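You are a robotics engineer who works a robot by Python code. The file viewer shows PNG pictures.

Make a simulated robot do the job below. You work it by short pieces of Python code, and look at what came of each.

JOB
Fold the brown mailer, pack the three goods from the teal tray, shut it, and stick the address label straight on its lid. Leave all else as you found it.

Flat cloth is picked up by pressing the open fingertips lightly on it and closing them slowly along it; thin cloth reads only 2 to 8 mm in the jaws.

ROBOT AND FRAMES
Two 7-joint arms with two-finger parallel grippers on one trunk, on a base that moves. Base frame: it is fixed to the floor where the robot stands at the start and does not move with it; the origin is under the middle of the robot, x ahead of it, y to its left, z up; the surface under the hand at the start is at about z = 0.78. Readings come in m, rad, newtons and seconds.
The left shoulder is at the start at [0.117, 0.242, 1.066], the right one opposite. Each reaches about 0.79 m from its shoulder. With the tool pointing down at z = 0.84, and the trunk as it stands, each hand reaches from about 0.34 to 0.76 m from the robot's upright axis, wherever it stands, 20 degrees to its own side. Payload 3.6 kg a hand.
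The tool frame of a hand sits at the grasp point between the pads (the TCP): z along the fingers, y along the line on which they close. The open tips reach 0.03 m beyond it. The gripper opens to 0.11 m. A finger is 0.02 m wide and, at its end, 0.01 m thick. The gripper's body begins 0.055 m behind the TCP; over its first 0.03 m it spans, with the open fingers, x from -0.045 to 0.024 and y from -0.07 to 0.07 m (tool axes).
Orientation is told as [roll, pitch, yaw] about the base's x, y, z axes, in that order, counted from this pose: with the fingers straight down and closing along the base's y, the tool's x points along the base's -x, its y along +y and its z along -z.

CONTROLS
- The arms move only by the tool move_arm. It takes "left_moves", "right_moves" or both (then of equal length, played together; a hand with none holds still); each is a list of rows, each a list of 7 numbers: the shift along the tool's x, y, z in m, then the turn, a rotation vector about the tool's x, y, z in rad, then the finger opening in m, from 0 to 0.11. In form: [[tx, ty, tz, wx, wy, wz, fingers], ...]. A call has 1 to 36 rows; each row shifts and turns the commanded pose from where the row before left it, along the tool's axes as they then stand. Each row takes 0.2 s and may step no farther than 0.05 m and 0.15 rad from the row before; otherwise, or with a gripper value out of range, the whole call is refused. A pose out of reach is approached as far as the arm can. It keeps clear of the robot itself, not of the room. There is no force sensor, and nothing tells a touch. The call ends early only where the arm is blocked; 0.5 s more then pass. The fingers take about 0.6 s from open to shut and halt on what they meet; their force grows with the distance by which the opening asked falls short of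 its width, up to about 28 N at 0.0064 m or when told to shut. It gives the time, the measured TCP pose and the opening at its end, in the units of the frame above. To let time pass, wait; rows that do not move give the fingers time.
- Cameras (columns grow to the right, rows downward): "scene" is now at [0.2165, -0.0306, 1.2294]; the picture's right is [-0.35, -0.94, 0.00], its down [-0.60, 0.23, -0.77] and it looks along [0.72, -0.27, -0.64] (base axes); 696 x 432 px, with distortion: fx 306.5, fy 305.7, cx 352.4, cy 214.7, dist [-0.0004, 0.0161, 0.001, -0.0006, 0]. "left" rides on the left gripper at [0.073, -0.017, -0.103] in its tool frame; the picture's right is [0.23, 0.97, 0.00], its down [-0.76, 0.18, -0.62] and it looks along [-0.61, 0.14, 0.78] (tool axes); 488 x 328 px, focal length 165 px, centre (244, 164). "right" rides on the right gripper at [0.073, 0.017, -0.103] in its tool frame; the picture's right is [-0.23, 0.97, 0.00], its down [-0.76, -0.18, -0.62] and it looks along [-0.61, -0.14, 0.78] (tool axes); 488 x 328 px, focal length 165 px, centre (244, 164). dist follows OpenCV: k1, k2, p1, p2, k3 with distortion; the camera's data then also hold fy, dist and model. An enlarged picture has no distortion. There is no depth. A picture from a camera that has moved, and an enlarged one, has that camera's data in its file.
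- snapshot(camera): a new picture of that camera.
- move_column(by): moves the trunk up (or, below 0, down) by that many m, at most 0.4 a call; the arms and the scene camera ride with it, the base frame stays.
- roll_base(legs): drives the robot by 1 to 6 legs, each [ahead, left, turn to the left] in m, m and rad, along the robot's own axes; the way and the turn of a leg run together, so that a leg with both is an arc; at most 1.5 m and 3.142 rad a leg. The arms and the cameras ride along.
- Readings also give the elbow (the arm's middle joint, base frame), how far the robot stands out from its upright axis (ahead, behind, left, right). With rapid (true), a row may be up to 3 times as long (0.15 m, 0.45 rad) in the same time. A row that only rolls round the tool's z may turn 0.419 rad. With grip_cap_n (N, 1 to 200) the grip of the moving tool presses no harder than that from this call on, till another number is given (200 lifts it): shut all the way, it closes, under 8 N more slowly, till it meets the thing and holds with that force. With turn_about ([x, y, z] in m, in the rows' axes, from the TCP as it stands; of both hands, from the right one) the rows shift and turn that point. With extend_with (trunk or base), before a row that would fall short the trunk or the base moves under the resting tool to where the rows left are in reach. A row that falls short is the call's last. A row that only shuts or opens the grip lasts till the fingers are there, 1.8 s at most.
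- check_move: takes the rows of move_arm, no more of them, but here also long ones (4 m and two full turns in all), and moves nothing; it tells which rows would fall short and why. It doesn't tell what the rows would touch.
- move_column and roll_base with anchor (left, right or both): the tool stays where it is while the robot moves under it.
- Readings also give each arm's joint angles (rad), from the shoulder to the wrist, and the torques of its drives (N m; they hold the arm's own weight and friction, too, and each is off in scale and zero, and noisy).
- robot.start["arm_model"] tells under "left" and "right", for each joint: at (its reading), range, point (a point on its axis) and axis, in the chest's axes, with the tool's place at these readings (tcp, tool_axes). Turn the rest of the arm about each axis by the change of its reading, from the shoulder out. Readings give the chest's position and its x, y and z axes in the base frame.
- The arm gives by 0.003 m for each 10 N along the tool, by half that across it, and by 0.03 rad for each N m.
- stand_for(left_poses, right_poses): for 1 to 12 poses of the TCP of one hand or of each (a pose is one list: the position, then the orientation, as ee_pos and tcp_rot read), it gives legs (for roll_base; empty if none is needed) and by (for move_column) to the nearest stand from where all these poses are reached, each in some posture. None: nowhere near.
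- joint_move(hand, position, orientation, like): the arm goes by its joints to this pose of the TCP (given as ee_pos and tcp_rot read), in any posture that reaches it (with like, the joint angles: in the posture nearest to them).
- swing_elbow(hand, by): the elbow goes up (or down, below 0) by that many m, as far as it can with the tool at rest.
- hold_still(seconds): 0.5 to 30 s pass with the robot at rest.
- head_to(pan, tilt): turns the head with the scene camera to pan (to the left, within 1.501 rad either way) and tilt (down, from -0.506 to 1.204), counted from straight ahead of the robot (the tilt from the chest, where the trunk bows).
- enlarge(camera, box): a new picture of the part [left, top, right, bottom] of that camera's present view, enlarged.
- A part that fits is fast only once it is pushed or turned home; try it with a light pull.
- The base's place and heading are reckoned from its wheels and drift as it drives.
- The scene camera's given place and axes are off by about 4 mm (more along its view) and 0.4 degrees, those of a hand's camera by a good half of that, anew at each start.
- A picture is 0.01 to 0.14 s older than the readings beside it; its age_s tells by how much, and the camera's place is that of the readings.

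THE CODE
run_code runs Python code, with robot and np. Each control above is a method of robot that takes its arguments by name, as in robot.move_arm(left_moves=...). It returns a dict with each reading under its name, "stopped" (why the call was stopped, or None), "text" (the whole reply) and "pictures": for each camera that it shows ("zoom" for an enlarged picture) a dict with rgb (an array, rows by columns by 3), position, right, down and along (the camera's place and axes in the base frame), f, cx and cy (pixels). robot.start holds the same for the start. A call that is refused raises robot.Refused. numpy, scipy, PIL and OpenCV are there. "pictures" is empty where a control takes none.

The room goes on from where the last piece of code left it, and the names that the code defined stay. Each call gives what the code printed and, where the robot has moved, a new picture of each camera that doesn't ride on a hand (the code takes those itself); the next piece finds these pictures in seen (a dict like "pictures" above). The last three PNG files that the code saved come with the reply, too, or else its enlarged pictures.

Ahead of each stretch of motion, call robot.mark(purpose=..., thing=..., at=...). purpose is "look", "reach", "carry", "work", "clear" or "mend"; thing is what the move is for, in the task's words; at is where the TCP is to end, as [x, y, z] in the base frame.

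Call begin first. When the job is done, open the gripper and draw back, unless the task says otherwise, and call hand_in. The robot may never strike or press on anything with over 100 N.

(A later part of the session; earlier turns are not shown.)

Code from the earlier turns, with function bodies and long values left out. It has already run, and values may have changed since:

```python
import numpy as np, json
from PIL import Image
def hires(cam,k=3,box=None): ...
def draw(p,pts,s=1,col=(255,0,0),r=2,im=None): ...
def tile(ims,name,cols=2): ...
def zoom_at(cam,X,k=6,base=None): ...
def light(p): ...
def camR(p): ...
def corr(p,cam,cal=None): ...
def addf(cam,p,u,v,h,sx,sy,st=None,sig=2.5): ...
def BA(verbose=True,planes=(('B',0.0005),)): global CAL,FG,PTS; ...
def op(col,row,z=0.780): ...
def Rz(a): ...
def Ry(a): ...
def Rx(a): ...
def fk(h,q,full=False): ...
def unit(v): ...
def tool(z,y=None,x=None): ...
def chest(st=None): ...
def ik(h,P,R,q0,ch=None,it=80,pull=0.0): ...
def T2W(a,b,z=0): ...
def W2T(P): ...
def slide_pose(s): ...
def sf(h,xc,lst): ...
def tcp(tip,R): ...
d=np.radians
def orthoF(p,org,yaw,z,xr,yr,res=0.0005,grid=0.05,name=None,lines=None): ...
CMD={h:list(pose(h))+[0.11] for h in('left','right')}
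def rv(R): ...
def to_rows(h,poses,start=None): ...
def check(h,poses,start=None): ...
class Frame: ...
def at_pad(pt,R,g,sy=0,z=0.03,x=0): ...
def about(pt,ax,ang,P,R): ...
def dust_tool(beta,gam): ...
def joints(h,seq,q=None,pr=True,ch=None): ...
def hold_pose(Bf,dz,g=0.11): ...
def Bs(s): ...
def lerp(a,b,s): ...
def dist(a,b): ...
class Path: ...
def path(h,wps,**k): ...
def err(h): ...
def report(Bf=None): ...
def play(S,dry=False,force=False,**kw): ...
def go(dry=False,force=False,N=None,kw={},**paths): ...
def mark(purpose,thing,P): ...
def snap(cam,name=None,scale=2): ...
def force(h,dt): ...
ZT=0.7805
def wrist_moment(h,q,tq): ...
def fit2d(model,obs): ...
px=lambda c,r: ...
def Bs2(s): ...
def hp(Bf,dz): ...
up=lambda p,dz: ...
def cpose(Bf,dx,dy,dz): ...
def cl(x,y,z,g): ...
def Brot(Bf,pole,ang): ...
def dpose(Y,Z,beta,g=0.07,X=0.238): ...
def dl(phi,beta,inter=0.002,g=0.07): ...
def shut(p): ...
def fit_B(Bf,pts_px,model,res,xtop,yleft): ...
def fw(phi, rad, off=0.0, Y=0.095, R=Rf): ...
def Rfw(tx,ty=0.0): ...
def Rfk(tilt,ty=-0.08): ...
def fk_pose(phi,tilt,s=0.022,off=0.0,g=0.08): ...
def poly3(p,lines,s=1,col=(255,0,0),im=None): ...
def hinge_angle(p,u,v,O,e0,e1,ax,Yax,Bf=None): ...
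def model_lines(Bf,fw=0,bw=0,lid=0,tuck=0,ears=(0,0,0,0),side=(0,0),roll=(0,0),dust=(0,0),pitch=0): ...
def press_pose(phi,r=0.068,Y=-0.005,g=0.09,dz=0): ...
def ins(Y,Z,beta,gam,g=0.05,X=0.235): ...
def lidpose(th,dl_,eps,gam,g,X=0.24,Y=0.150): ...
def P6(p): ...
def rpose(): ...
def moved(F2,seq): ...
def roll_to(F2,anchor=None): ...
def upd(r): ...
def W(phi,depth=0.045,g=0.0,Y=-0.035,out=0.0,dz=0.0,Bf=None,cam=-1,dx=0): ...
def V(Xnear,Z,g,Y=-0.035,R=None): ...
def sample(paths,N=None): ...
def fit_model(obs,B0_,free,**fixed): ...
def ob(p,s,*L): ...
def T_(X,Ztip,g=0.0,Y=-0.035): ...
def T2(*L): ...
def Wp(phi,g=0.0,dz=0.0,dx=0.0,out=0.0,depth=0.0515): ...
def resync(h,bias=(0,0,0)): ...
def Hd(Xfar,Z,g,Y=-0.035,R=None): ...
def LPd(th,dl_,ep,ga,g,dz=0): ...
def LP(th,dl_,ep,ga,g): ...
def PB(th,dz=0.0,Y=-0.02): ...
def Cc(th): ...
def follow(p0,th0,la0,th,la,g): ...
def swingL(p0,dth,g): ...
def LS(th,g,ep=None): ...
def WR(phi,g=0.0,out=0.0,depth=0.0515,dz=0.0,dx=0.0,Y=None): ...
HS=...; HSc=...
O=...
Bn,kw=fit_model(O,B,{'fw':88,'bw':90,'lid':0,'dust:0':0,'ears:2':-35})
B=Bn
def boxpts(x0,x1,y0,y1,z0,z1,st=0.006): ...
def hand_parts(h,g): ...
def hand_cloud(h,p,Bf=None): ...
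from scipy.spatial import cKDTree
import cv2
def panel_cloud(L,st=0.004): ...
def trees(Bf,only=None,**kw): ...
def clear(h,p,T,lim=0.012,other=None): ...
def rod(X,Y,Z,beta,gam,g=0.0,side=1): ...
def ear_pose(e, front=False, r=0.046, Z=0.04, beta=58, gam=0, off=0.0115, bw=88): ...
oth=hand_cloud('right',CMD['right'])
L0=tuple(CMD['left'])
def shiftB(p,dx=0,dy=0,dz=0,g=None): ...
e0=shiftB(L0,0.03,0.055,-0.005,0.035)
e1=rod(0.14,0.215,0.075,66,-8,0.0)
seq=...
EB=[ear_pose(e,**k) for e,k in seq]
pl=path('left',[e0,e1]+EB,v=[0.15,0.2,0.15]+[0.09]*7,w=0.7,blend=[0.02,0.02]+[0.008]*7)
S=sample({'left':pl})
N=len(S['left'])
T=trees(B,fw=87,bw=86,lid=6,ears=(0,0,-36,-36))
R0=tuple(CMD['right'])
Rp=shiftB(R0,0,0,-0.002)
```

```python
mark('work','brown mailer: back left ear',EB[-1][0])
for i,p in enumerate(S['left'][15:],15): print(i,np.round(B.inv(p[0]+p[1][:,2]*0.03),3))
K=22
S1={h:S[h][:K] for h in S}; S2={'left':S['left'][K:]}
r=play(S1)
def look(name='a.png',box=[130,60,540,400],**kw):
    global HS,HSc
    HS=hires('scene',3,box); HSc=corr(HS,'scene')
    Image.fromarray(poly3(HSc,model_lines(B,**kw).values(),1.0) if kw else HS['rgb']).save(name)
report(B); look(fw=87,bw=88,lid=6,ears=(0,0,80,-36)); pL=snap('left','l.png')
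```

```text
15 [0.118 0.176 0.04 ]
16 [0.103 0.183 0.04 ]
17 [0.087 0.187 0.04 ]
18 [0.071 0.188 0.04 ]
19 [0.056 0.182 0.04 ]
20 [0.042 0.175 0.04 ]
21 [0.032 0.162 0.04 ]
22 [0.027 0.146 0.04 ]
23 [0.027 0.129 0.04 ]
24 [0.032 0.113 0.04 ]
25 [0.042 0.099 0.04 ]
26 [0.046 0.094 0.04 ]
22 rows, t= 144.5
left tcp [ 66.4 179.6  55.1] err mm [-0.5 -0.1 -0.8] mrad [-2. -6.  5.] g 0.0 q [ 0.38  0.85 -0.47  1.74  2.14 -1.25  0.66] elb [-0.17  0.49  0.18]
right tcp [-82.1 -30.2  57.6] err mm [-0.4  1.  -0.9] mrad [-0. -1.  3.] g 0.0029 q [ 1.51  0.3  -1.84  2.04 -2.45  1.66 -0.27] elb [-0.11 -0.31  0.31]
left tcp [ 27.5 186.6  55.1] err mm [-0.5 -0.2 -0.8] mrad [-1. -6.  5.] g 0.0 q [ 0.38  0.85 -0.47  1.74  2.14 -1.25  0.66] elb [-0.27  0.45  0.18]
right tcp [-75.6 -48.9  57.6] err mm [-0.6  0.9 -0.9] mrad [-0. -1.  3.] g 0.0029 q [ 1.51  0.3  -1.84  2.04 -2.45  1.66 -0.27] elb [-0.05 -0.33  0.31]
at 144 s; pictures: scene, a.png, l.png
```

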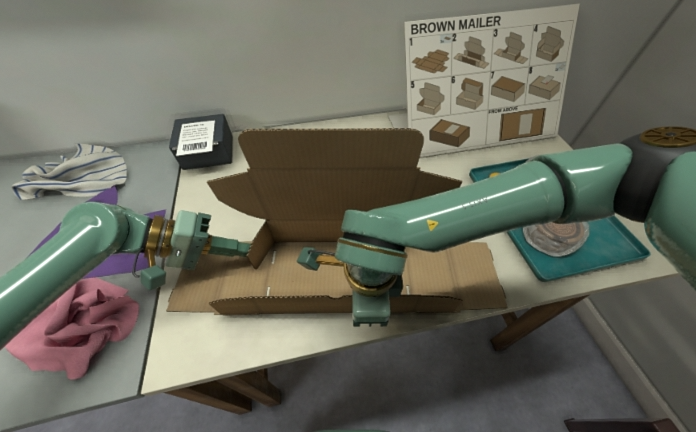

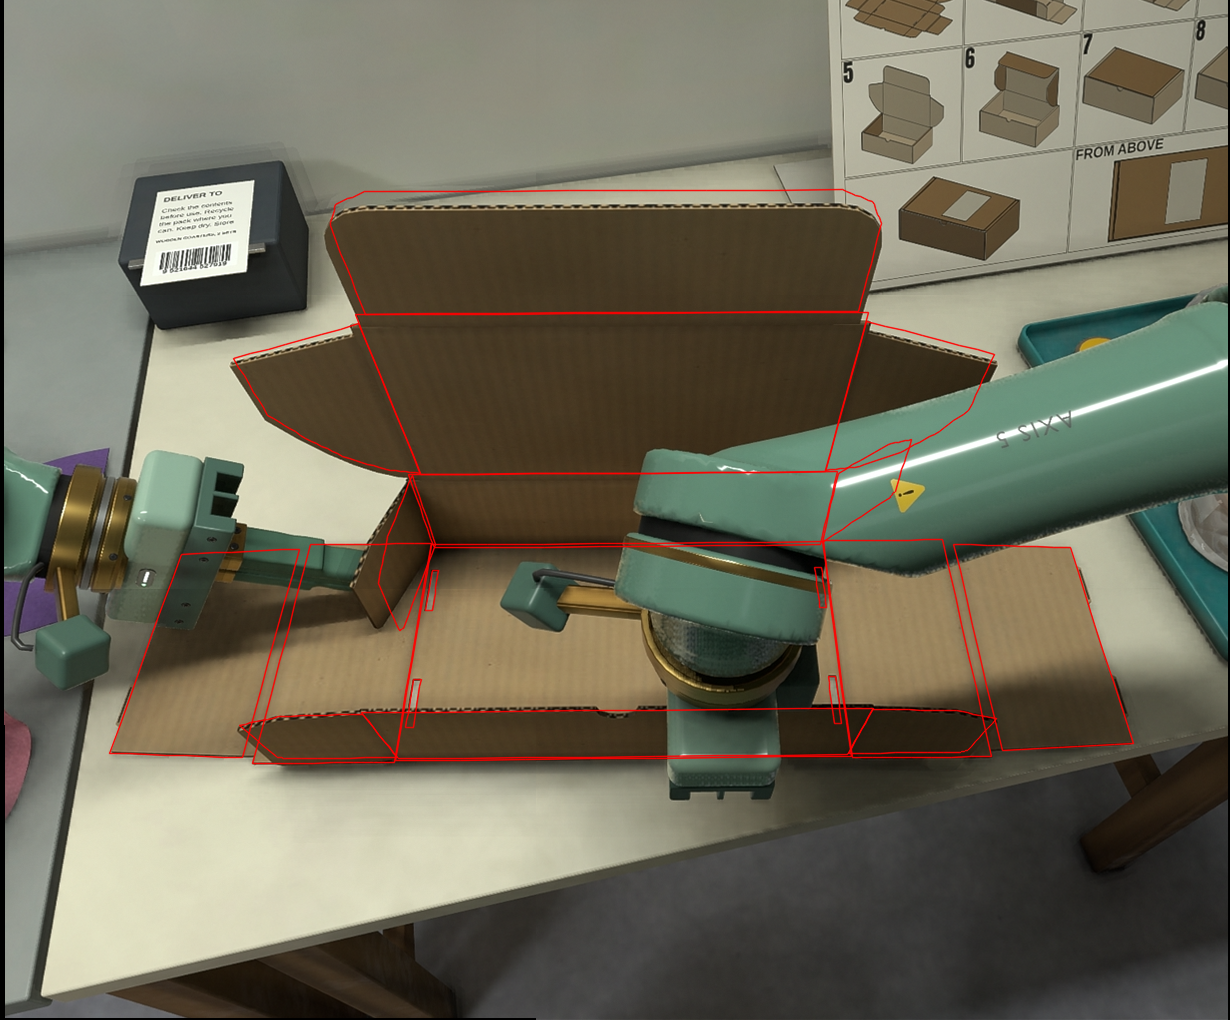

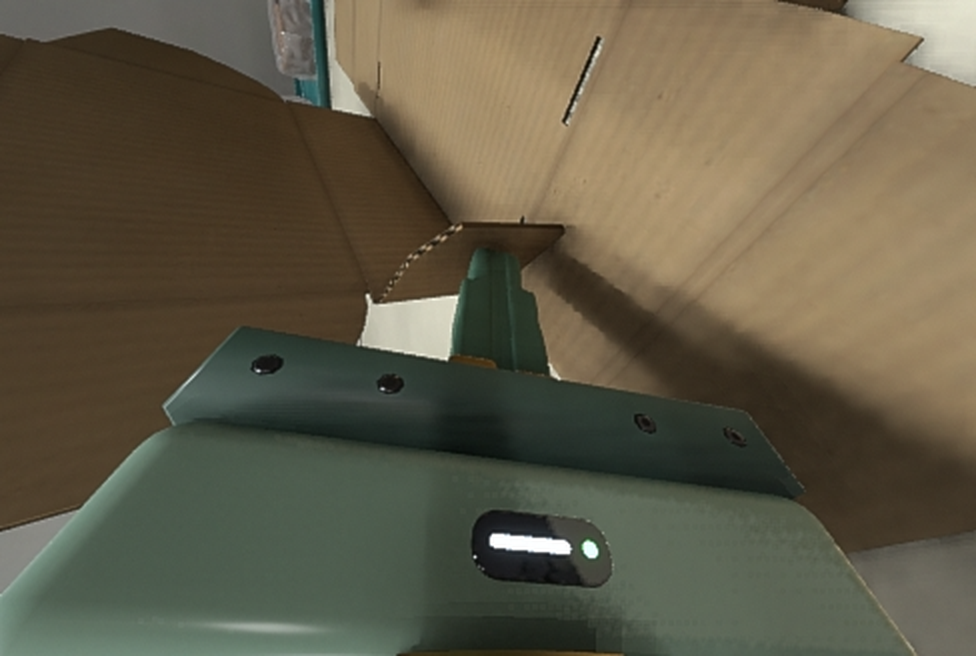

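```python
r=play(S2)
report(B); look(fw=87,bw=86,lid=6,ears=(0,0,150,-36)); pL=snap('left','l.png')
```

```text
5 rows, t= 145.8
left tcp [ 56.1 109.1  54.8] err mm [-2.  -0.  -1.1] mrad [ 1. -9.  4.] g 0.0 q [ 0.27  0.71 -0.5   2.    1.39 -0.89  1.23] elb [-0.2   0.47  0.14]
right tcp [-81.9 -30.2  57.5] err mm [-0.2  1.  -1. ] mrad [-2. -1.  2.] g 0.0029 q [ 1.51  0.3  -1.84  2.04 -2.45  1.66 -0.27] elb [-0.11 -0.31  0.31]
left tcp [ 31.6 115.5  54.8] err mm [-1.9 -0.4 -1.1] mrad [ 3. -9.  4.] g 0.0 q [ 0.27  0.71 -0.5   2.    1.39 -0.89  1.23] elb [-0.29  0.42  0.14]
right tcp [-75.4 -48.8  57.5] err mm [-0.4  1.  -1. ] mrad [-2. -1.  2.] g 0.0029 q [ 1.51  0.3  -1.84  2.04 -2.45  1.66 -0.27] elb [-0.05 -0.33  0.31]
at 146 s; pictures: scene, a.png, l.png
```

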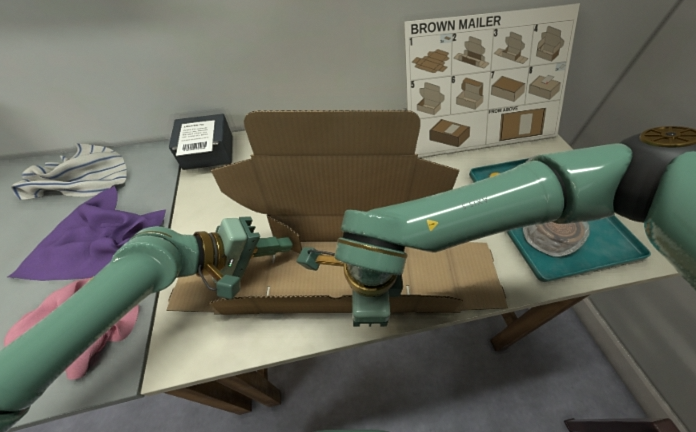

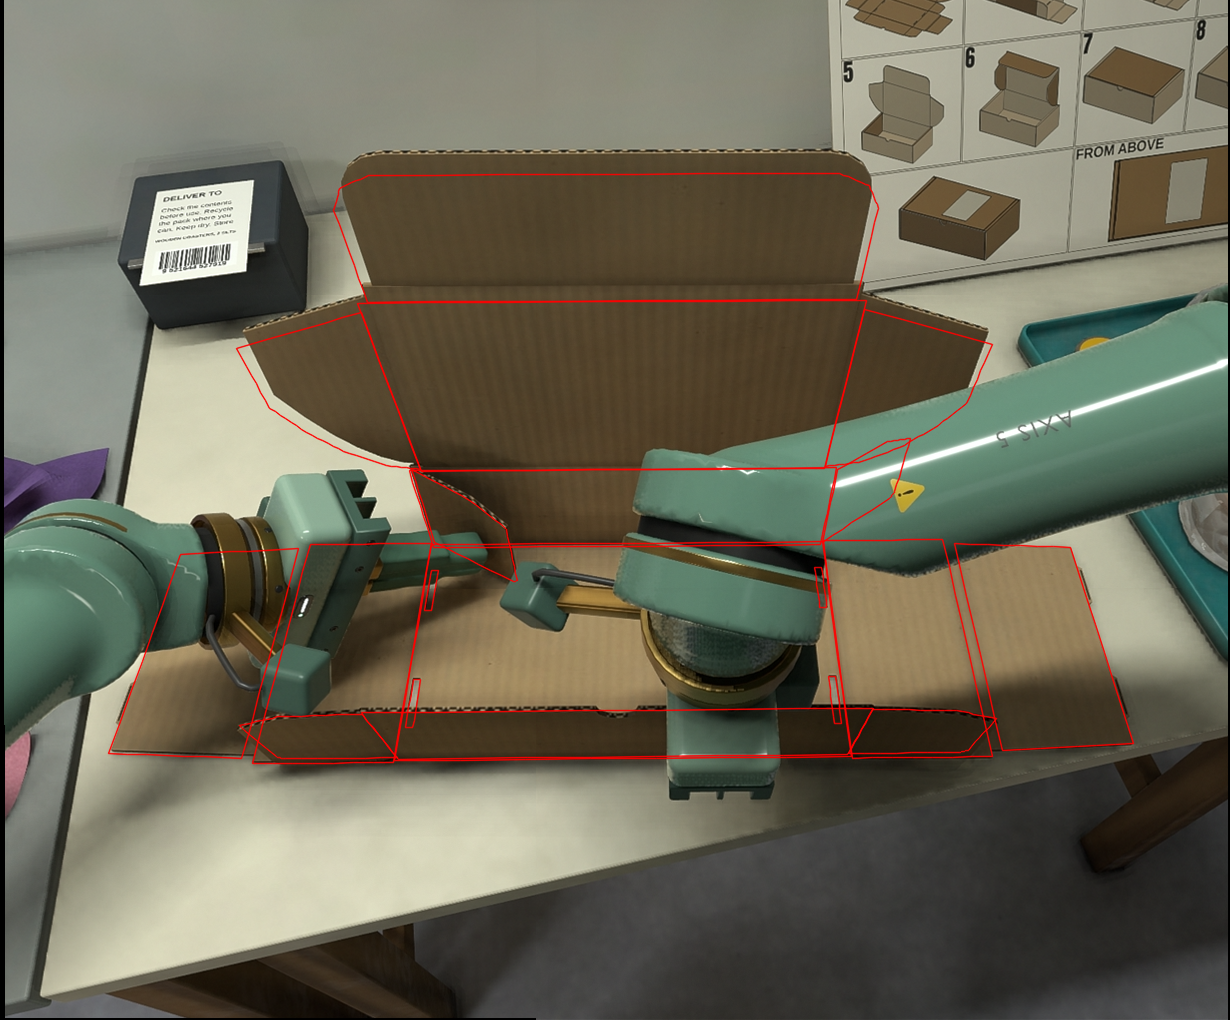

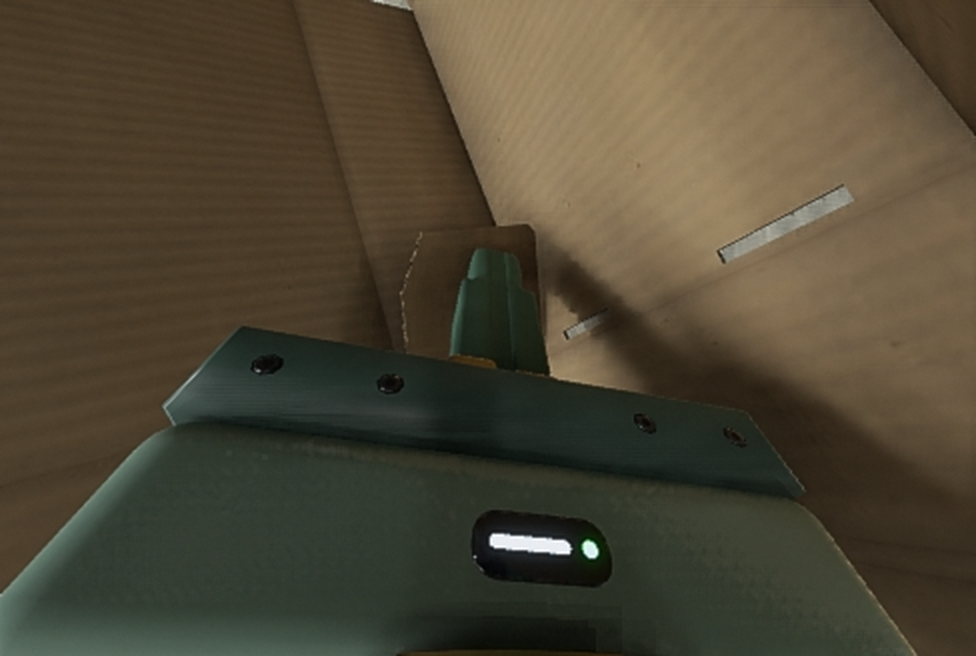

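```python
f0=rod(0.018,0.145,0.045,58,22); f1=rod(-0.03,0.212,0.052,58,10); f2=rod(-0.085,0.228,0.048,58,5)
def fe(e,r,gam,off): 
    hx=-0.0745-0.04/np.tan(d(87))
    X=hx+r*np.sin(d(e))-off*np.cos(d(e)); Y=0.1325+r*np.cos(d(e))+off*np.sin(d(e))
    return rod(X,Y,0.04,58,gam)
seq=[(0,0.058,3,0.021),(15,0.057,2,0.0115),(45,0.056,0,0.011),(70,0.054,-3,0.009),(95,0.052,-6,0.007),(125,0.05,-10,0.009),(152,0.05,-14,0.011)]
EF=[fe(*s) for s in seq]
oth=hand_cloud('right',CMD['right'])
for p,e in zip([f0,f1,f2]+EF,[0,0,0]+[s[0] for s in seq]):
    T=trees(B,fw=87,bw=88,lid=6,ears=(e,0,80,-36)); print(e,np.round(B.inv(p[0]+p[1][:,2]*0.03),3),clear('left',p,T,other=oth))
pl=path('left',[f0,f1,f2]+EF,v=[0.16,0.2,0.18,0.12]+[0.09]*6,w=0.7,blend=[0.02,0.02,0.012]+[0.008]*6)
S=sample({'left':pl}); N=len(S['left'])
T=trees(B,fw=87,bw=88,lid=6,ears=(0,0,80,-36))
for p in S['left'][:9]: print(np.round(B.inv(p[0]+p[1][:,2]*0.03),3),clear('left',p,T))
play(S,dry=True); joints('left',[f0,f1,f2]+EF);
```

```text
0 [0.018 0.145 0.045] zmin body 31 | f+-eBL 0, f--eBL 1
0 [-0.03   0.212  0.052] zmin body 38 | 
0 [-0.085  0.228  0.048] zmin body 34 | 
0 [-0.098  0.19   0.04 ] zmin body 26 | f--eFL 12
15 [-0.073  0.191  0.04 ] zmin body 26 | f+-eFL 4, f--eFL 2
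45 [-0.045  0.18   0.04 ] zmin body 26 | f+-eFL 6, f--eFL 2
70 [-0.029  0.159  0.04 ] zmin body 26 | f+-eFL 7, f--eFL 2
95 [-0.024  0.135  0.04 ] zmin body 26 | f+-eFL 8, f--eFL 3
125 [-0.03   0.111  0.04 ] zmin body 26 | f+-eFL 6, f--eFL 3
152 [-0.043  0.094  0.04 ] zmin body 26 | f+-eFL 5, f--eFL 2
[0.041 0.104 0.041] zmin body 27 | body-dL 8, f+-eBL 0, f--eBL 0
[0.026 0.13  0.044] zmin body 29 | f+-eBL 1, f--eBL 1
[0.007 0.16  0.047] zmin body 32 | f--eBL 11
[-0.016  0.192  0.05 ] zmin body 36 | 
[-0.044  0.216  0.051] zmin body 37 | 
[-0.078  0.225  0.048] zmin body 34 | 
[-0.092  0.207  0.043] zmin body 29 | f+-eFL 9, f--eFL 6
[-0.09   0.191  0.04 ] zmin body 26 | f+-eFL 5, f--eFL 4
[-0.073  0.19   0.04 ] zmin body 26 | f+-eFL 1, f--eFL 1
17 rows: every row is in reach
[ 0.23  0.92 -0.46  1.97  1.81 -0.89  0.88] 0.0 elbow [-0.2    0.516  0.189]
[ 0.05  1.06 -0.25  1.91  2.27 -1.16  0.53] 0.0001 elbow [-0.222  0.55   0.225]
[-0.21  1.1  -0.06  1.98  2.36 -1.22  0.4 ] 0.0001 elbow [-0.255  0.566  0.244]
[-0.13  1.12 -0.24  2.04  2.27 -1.1   0.41] 0.0001 elbow [-0.244  0.564  0.243]
[ 0.02  1.07 -0.31  1.96  2.28 -1.19  0.46] 0.0 elbow [-0.227  0.552  0.227]
[ 0.2   1.   -0.41  1.87  2.28 -1.29  0.52] 0.0001 elbow [-0.202  0.533  0.209]
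[ 0.34  0.93 -0.5   1.82  2.26 -1.36  0.57] 0.0 elbow [-0.18   0.513  0.196]
[ 0.43  0.87 -0.58  1.79  2.24 -1.39  0.6 ] 0.0 elbow [-0.163  0.496  0.187]
[ 0.48  0.82 -0.64  1.79  2.23 -1.43  0.63] 0.0 elbow [-0.152  0.482  0.181]
[ 0.51  0.79 -0.69  1.81  2.22 -1.46  0.64] 0.0 elbow [-0.147  0.474  0.177]
at 146 s; pictures: scene
```

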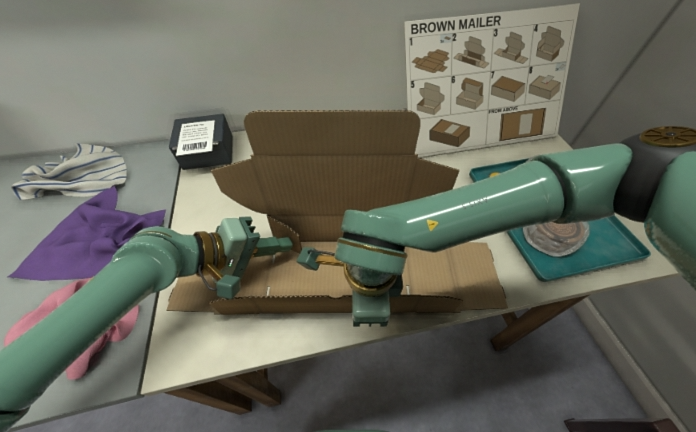

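```python
f2=rod(-0.094,0.229,0.048,58,5)
pl=path('left',[f0,f1,f2]+EF,v=[0.16,0.2,0.18,0.12]+[0.09]*6,w=0.7,blend=[0.02,0.02,0.012]+[0.008]*6)
S=sample({'left':pl}); N=len(S['left'])
tips=[B.inv(p[0]+p[1][:,2]*0.03) for p in S['left']]
K=[i for i in range(8,N) if tips[i][1]<0.17][0]+1; print(N,K,tips[K-1])
mark('work','brown mailer: front left ear',EF[-1][0])
r=play({'left':S['left'][:K]}); S2={'left':S['left'][K:]}
report(B); look(fw=87,bw=88,lid=6,ears=(60,0,80,-36)); pL=snap('left','l.png')
```

```text
17 12 [-0.03269395  0.16419761  0.04      ]
12 rows, t= 148.6
left tcp [  7.2 194.   55. ] err mm [-1.8 -0.5 -0.9] mrad [ 2. -4. -3.] g 0.0 q [ 0.3   0.94 -0.48  1.84  2.25 -1.34  0.56] elb [-0.18  0.52  0.2 ]
right tcp [-81.  -31.1  58. ] err mm [ 0.7  0.2 -0.5] mrad [-2. -4. -4.] g 0.0033 q [ 1.52  0.31 -1.84  2.04 -2.45  1.66 -0.27] elb [-0.11 -0.31  0.31]
left tcp [-33.4 188.7  55. ] err mm [-1.7 -0.9 -0.9] mrad [ 3. -3. -3.] g 0.0 q [ 0.3   0.94 -0.48  1.84  2.25 -1.34  0.56] elb [-0.29  0.47  0.2 ]
right tcp [-74.4 -49.5  58. ] err mm [ 0.6  0.3 -0.5] mrad [-1. -4. -4.] g 0.0033 q [ 1.52  0.31 -1.84  2.04 -2.45  1.66 -0.27] elb [-0.05 -0.33  0.31]
at 149 s; pictures: scene, a.png, l.png
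```

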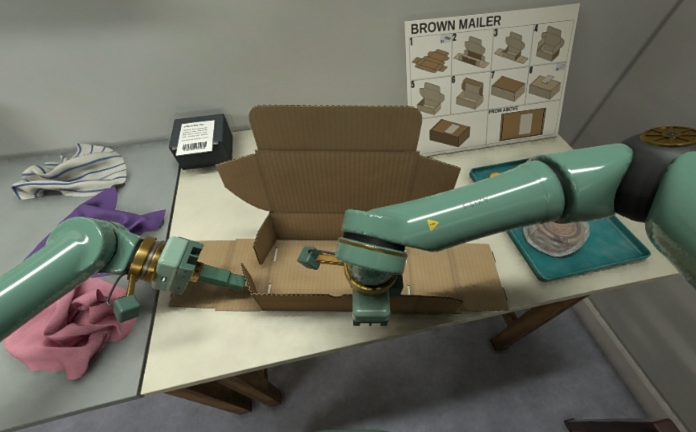

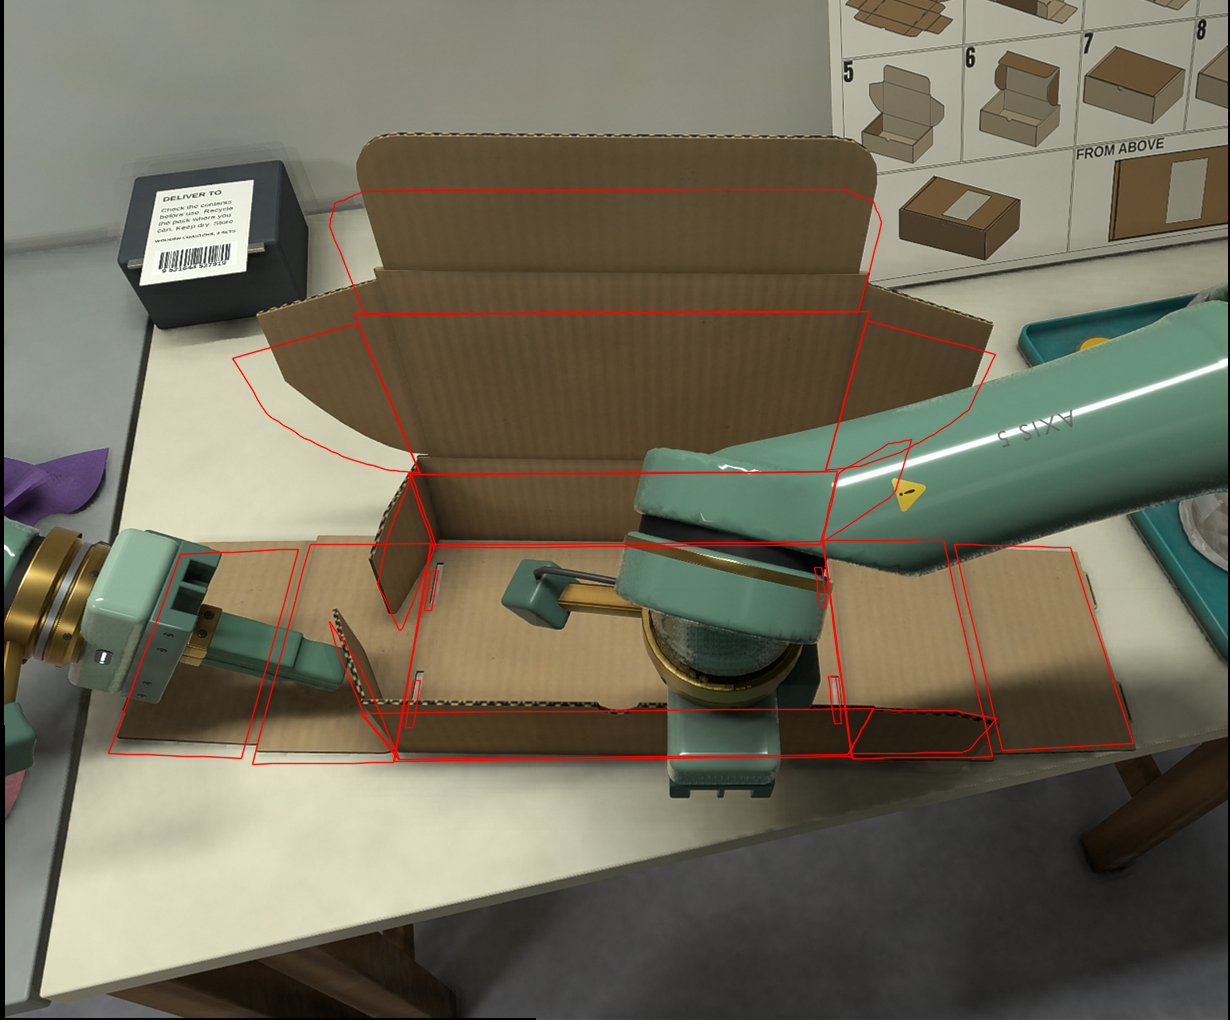

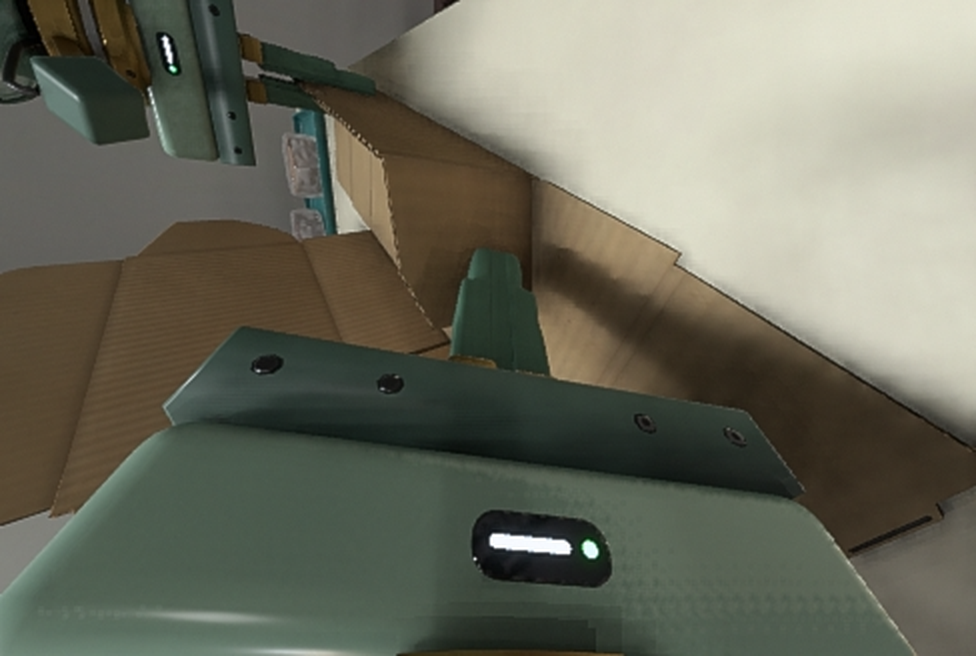

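```python
seq2=[(80,0.054,-4,0.008),(100,0.052,-6,0.007),(128,0.05,-10,0.009),(156,0.05,-15,0.011)]
EF2=[fe(*s) for s in seq2]
r=go(left=path('left',EF2,v=0.09,w=0.7,blend=0.008))
report(B); look(fw=87,bw=83,lid=3,ears=(155,0,73,-36)); pL=snap('left','l.png')
```

```text
6 rows, t= 150.1
left tcp [-14.3 122.1  53.7] err mm [-0.7 -1.8 -2.2] mrad [-0. -3. -0.] g 0.0 q [ 0.5   0.78 -0.68  1.81  2.21 -1.48  0.65] elb [-0.15  0.47  0.17]
right tcp [-81.3 -31.2  57.9] err mm [ 0.4  0.  -0.6] mrad [-2. -4. -4.] g 0.0028 q [ 1.52  0.31 -1.84  2.04 -2.45  1.66 -0.27] elb [-0.11 -0.31  0.31]
left tcp [-39.9 113.9  53.7] err mm [-0.3 -1.9 -2.2] mrad [ 0. -3. -0.] g 0.0 q [ 0.5   0.78 -0.68  1.81  2.21 -1.48  0.65] elb [-0.24  0.43  0.17]
right tcp [-74.6 -49.7  57.9] err mm [ 0.4  0.1 -0.6] mrad [-1. -4. -4.] g 0.0028 q [ 1.52  0.31 -1.84  2.04 -2.45  1.66 -0.27] elb [-0.05 -0.33  0.31]
at 150 s; pictures: scene, a.png, l.png
```

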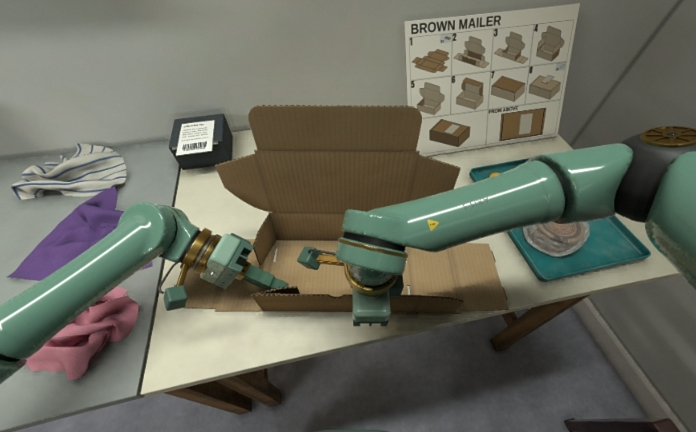

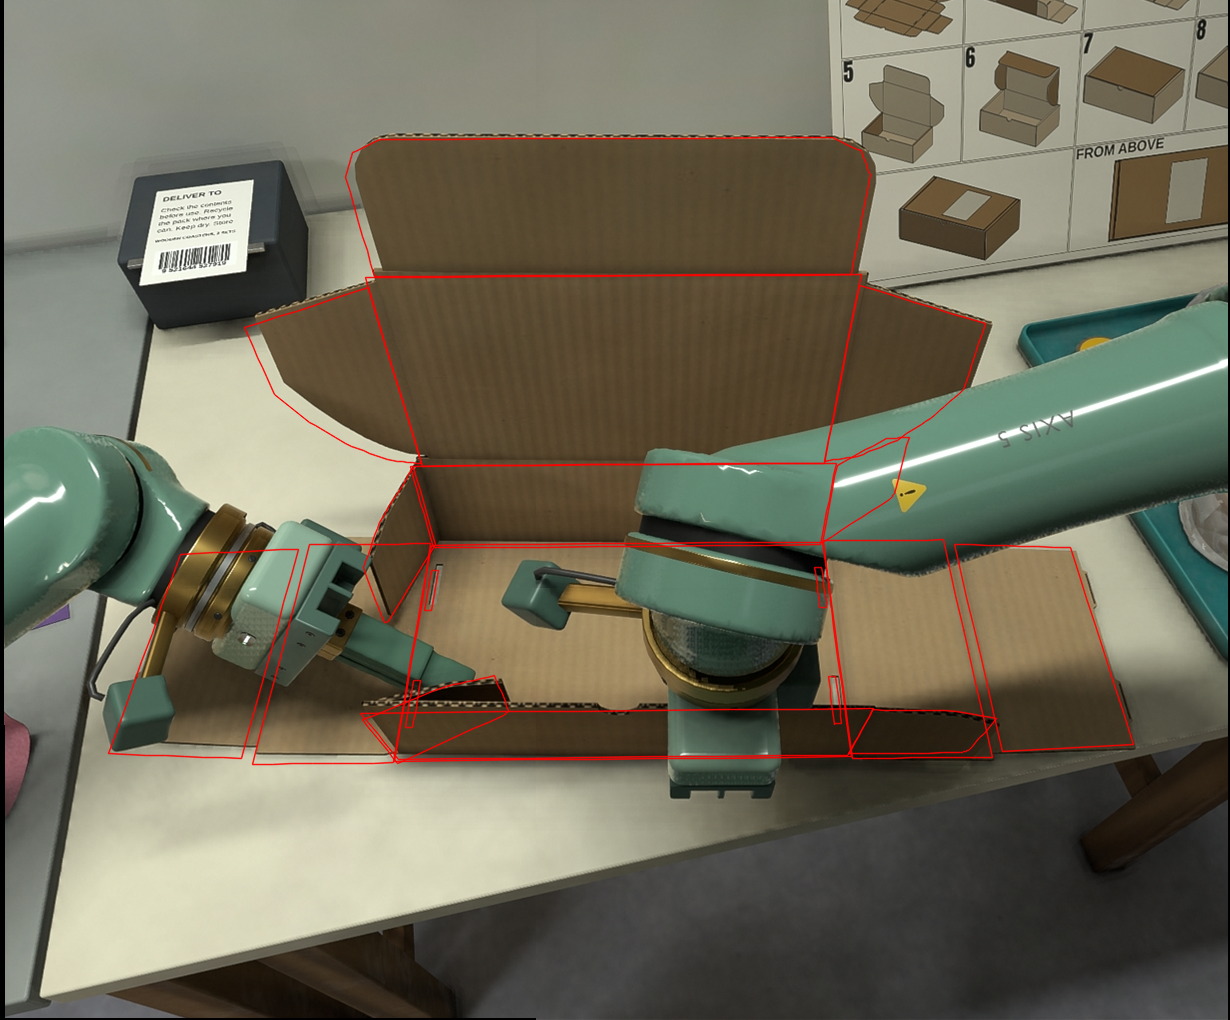

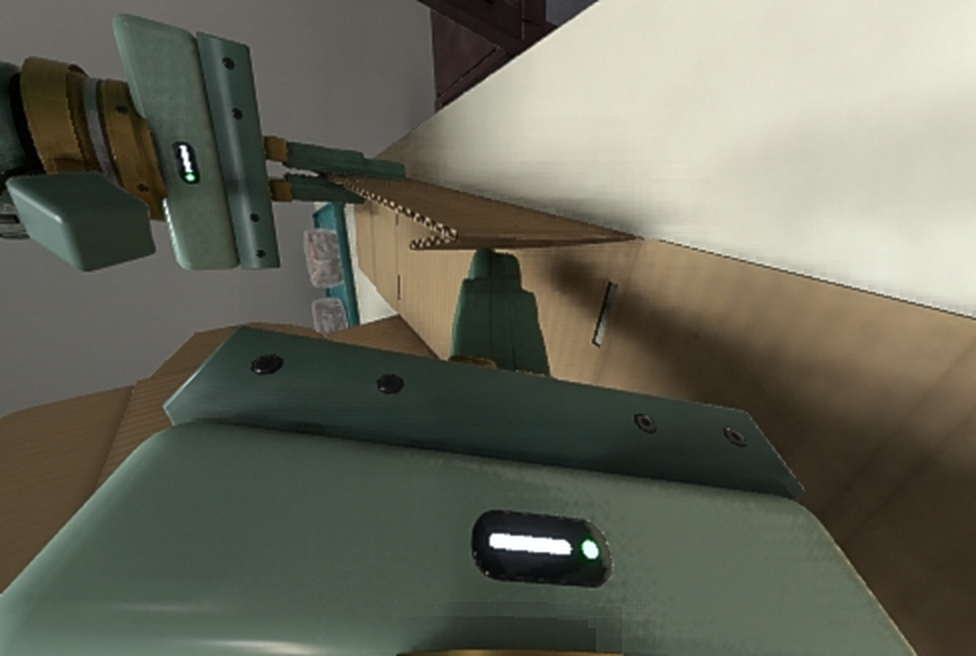

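```python
Bo=B
B=Frame(Bo.p([-0.0745,-0.05,0])-Rz(Bo.yaw+d(-1.1))@np.array([-0.0745,-0.05,0]),Bo.yaw+d(-1.1))
Image.fromarray(poly3(HSc,model_lines(B,fw=87,bw=83,lid=3,ears=(160,0,73,-36)).values(),1.0)).save('a.png')
Rbase=tuple(CMD['right'])
def RH(phi,rho,dz=0.0,piv=-0.21):
    """right pinch: front wall at phi, blank rolled by rho (left side up)"""
    P=B.inv(Rbase[0])+np.array([0,0,0.002+dz]); R=B.R.T@Rbase[1]
    P,R=about([-0.0745,0,0.0015],[0,1,0],d(phi-87.5),P,R)
    P,R=about([0,piv,0],[1,0,0],d(rho),P,R)
    return B.pose(P,R,0.0)
XL=-0.012
pl=path('left',[rod(-0.028,0.15,0.048,55,-8),rod(XL,0.332,0.042,42,0)],v=0.2,w=0.6,blend=0.03)
SL=sample({'left':pl})['left']; n1=len(SL)
SR=[RH(87.5-7.5*min(1,(i+1)/n1),0.0,dz=-0.002*(1-min(1,(i+1)/3))) for i in range(n1)]+[RH(80,9*u) for u in (0.12,0.4,0.7,0.92,1.0)]
SL=SL+[SL[-1]]*5
S={'left':SL,'right':SR}; print(n1); play(S,dry=True); joints('right',[SR[n1-1],SR[-1]]); joints('left',SL[:n1])
print(W2T(B.p([0,0.44,0])))
```

```text
8
13 rows: every row is in reach
[ 1.62  0.25 -1.97  2.13 -2.54  1.6  -0.05] 0.0001 elbow [-0.1   -0.296  0.341]
[ 1.65  0.4  -1.94  2.26 -2.54  1.46 -0.01] 0.0001 elbow [-0.12  -0.34   0.351]
[ 0.5   0.81 -0.65  1.81  2.23 -1.49  0.65] 0.0 elbow [-0.149  0.477  0.178]
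[ 0.48  0.87 -0.6   1.8   2.26 -1.49  0.65] 0.0 elbow [-0.154  0.494  0.191]
[ 0.45  0.93 -0.55  1.79  2.28 -1.5   0.63] 0.0 elbow [-0.159  0.509  0.205]
[ 0.43  1.   -0.5   1.76  2.31 -1.53  0.61] 0.0 elbow [-0.165  0.523  0.218]
[ 0.4   1.05 -0.46  1.72  2.34 -1.56  0.58] 0.0 elbow [-0.169  0.534  0.232]
[ 0.38  1.1  -0.43  1.67  2.36 -1.59  0.55] 0.0 elbow [-0.173  0.544  0.244]
[ 0.37  1.14 -0.4   1.61  2.37 -1.61  0.52] 0.0 elbow [-0.176  0.55   0.254]
[ 0.37  1.15 -0.39  1.59  2.38 -1.62  0.51] 0.0002 elbow [-0.177  0.552  0.258]
[0.22454468 0.09995082 0.7805    ]
at 150 s; pictures: scene, a.png
```

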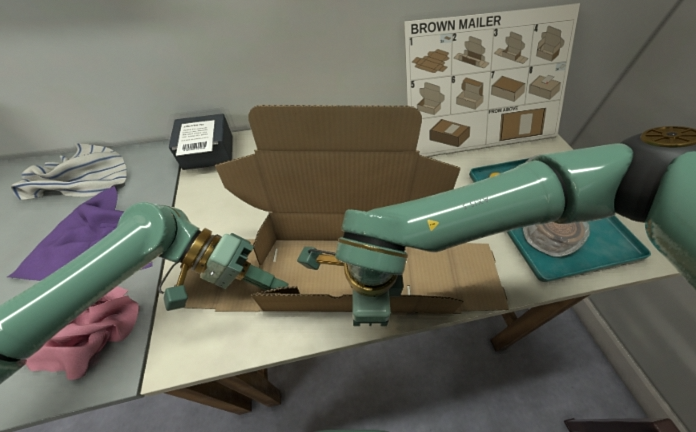

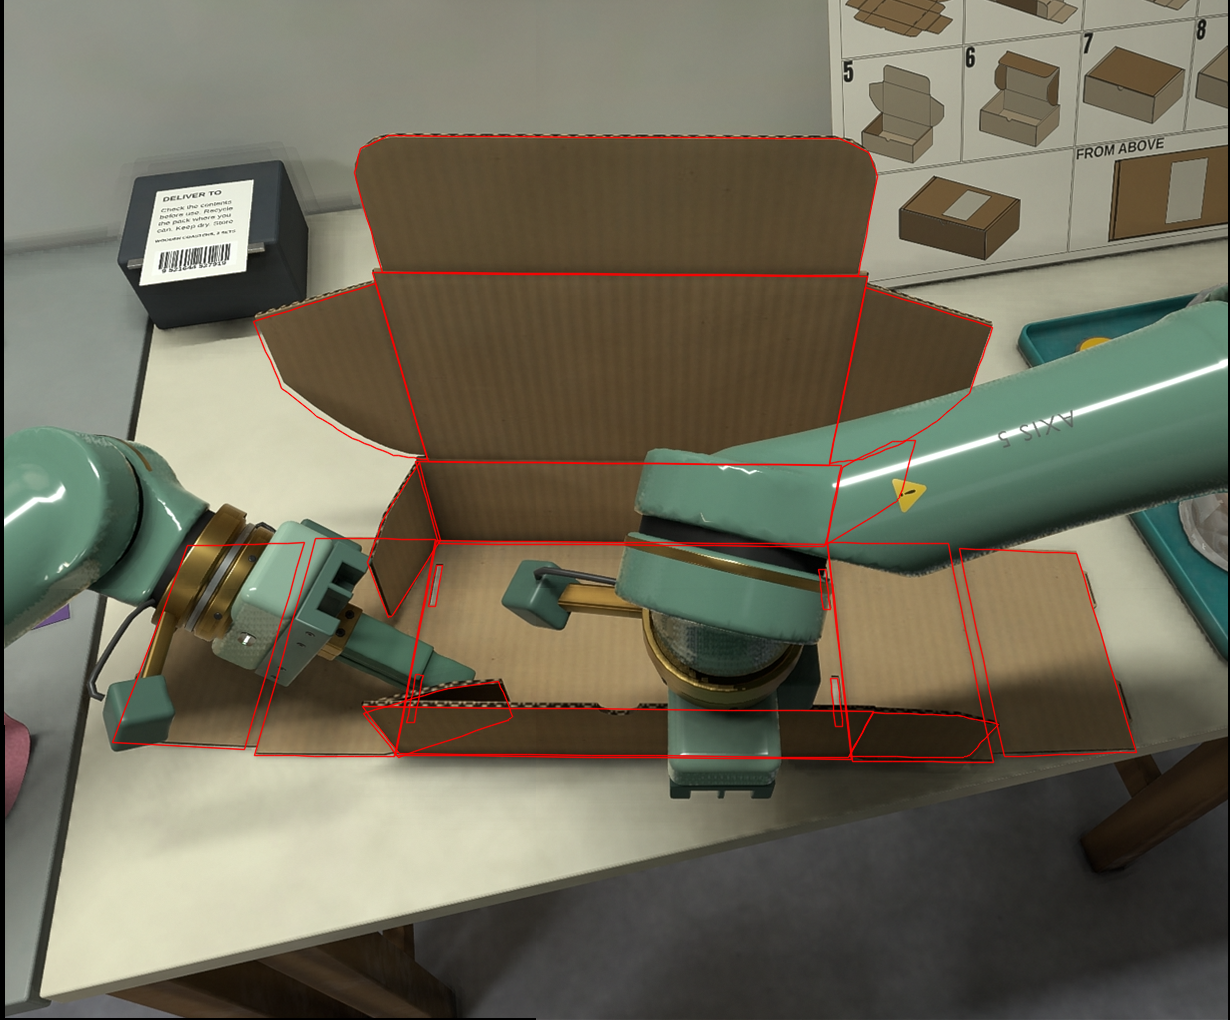

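```python
mark('reach','brown mailer: left side flap',SL[-1][0])
r=play(S)
report(B); look(); pL=snap('left','l.png'); pR=snap('right','r.png')
```

```text
13 rows, t= 153.0
left tcp [ 66.6 345.4  63.5] err mm [-1.8 -1.4 -0.8] mrad [ 3. -2.  7.] g 0.0 q [ 0.39  1.19 -0.46  1.6   2.39 -1.55  0.48] elb [-0.17  0.56  0.27]
right tcp [-91.3 -40.1  82.8] err mm [ 0.4  0.5 -1.4] mrad [-1.  2.  4.] g 0.0028 q [ 1.52  0.44 -1.83  2.26 -2.62  1.59 -0.13] elb [-0.13 -0.35  0.32]
left tcp [-13.4 350.3  63.5] err mm [-1.4 -1.8 -0.8] mrad [ 3. -1.  7.] g 0.0 q [ 0.39  1.19 -0.46  1.6   2.39 -1.55  0.48] elb [-0.29  0.5   0.27]
right tcp [-82.4 -60.6  82.8] err mm [ 0.3  0.6 -1.4] mrad [-1.  2.  4.] g 0.0028 q [ 1.52  0.44 -1.83  2.26 -2.62  1.59 -0.13] elb [-0.05 -0.37  0.32]
at 153 s; pictures: scene, a.png, l.png, r.png
```

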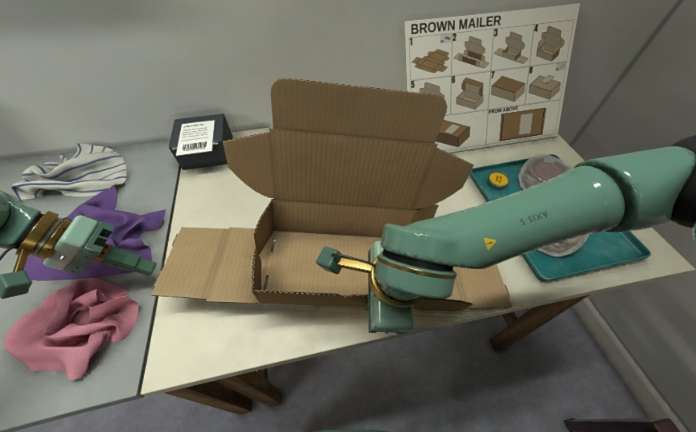

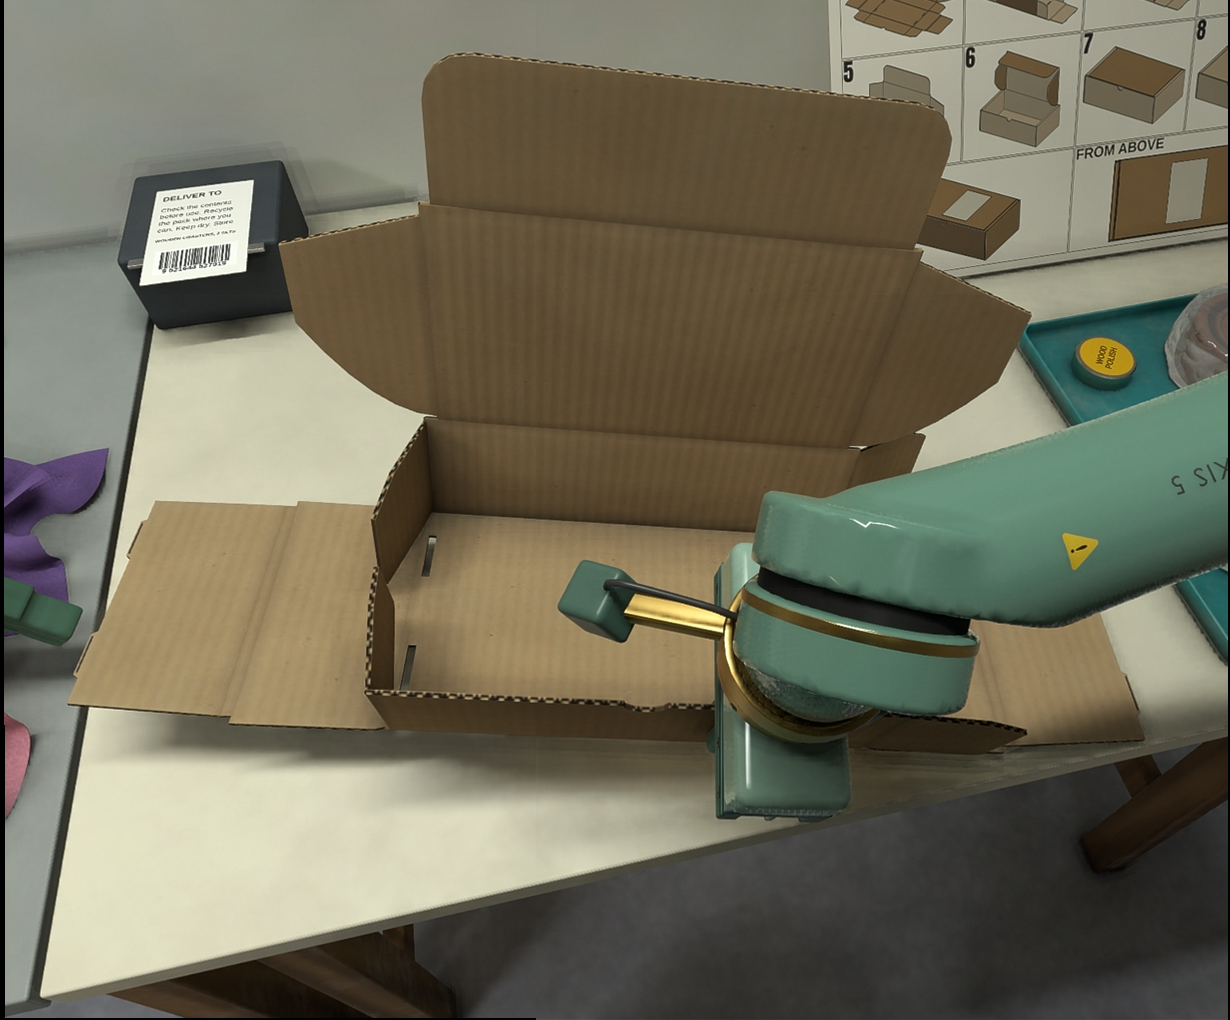

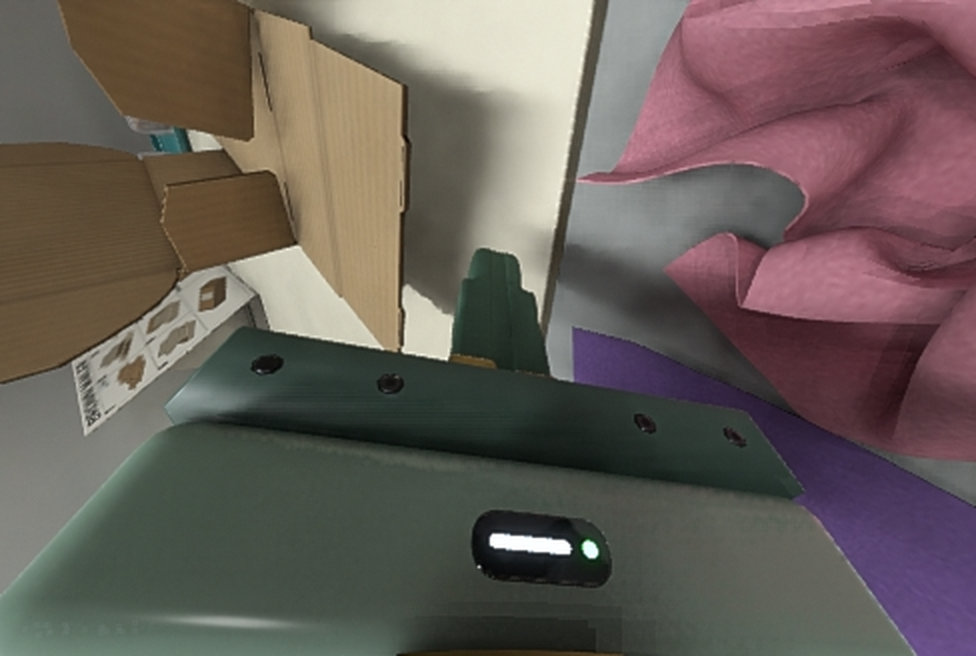

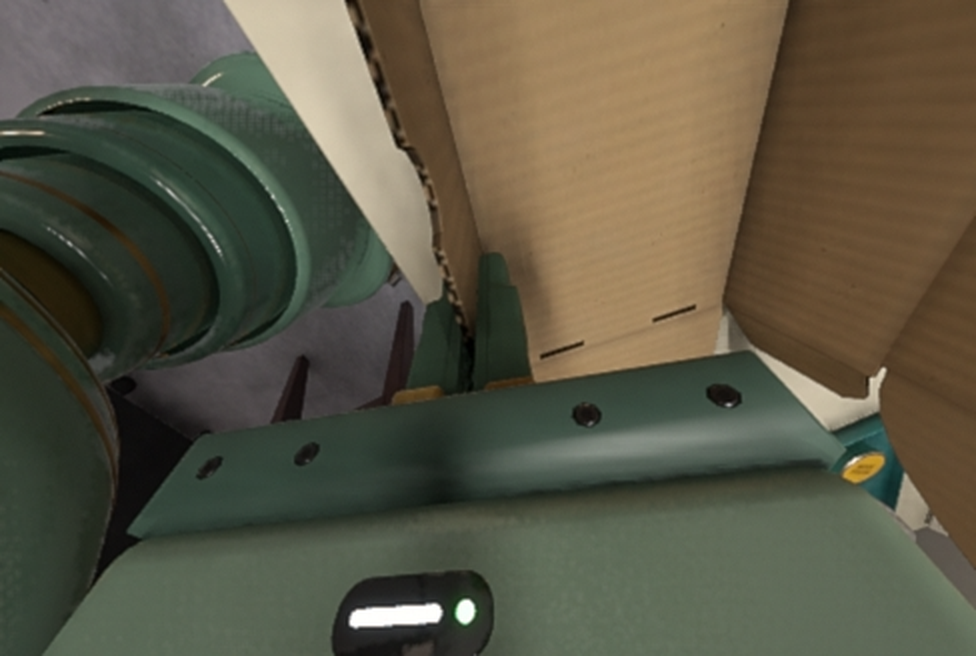

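```python
pLc=corr(pL,'left')
for n,a,b in (('flap front',(68,704),(404,84)),('flap back',(156,501),(398,352)),('c2 front',(229,723),(310,27)),('FL top tip',(375,568),(123,117)),('BL top tip',(374,521),(168,185)),('BL hinge top',(427,418),(180,272))):
    X=T2((HSc,1,*a),(pLc,2,*b)); print(n,X, np.round(B.inv(X if np.ndim(X)==1 and len(X)==3 else X[0]),4))
```

```text
[-72.1 294.   68.7] [[-0.0, 0.1], [-0.0, 0.1]]
flap front [-0.07205441  0.29395158  0.06869878] [-0.8081  0.2893 -0.7118]
[ 61.2 294.6  62.6] [[1.5, 3.8], [-0.9, 2.0]]
flap back [0.06123598 0.29459865 0.06259594] [-0.6855  0.3414 -0.7179]
[-77.7 210.   58.5] [[-0.0, 0.1], [-0.0, 0.1]]
c2 front [-0.07773207  0.21003276  0.05854838] [-0.7809  0.2097 -0.722 ]
[-17.3 127.4 122.8] [[-0.2, -2.1], [0.4, -0.9]]
FL top tip [-0.01728128  0.12742726  0.1228041 ] [-0.6932  0.1569 -0.6577]
[ 16.1 136.4 115.7] [[-0.2, -1.0], [0.2, -0.4]]
BL top tip [0.01611035 0.13644832 0.11573993] [-0.6659  0.1781 -0.6648]
[ 85.  117.6 123. ] [[-0.8, -2.1], [0.5, -0.8]]
BL hinge top [0.08498551 0.11757453 0.12300005] [-0.5951  0.1874 -0.6575]
at 153 s; pictures: none, as the robot has not moved
```

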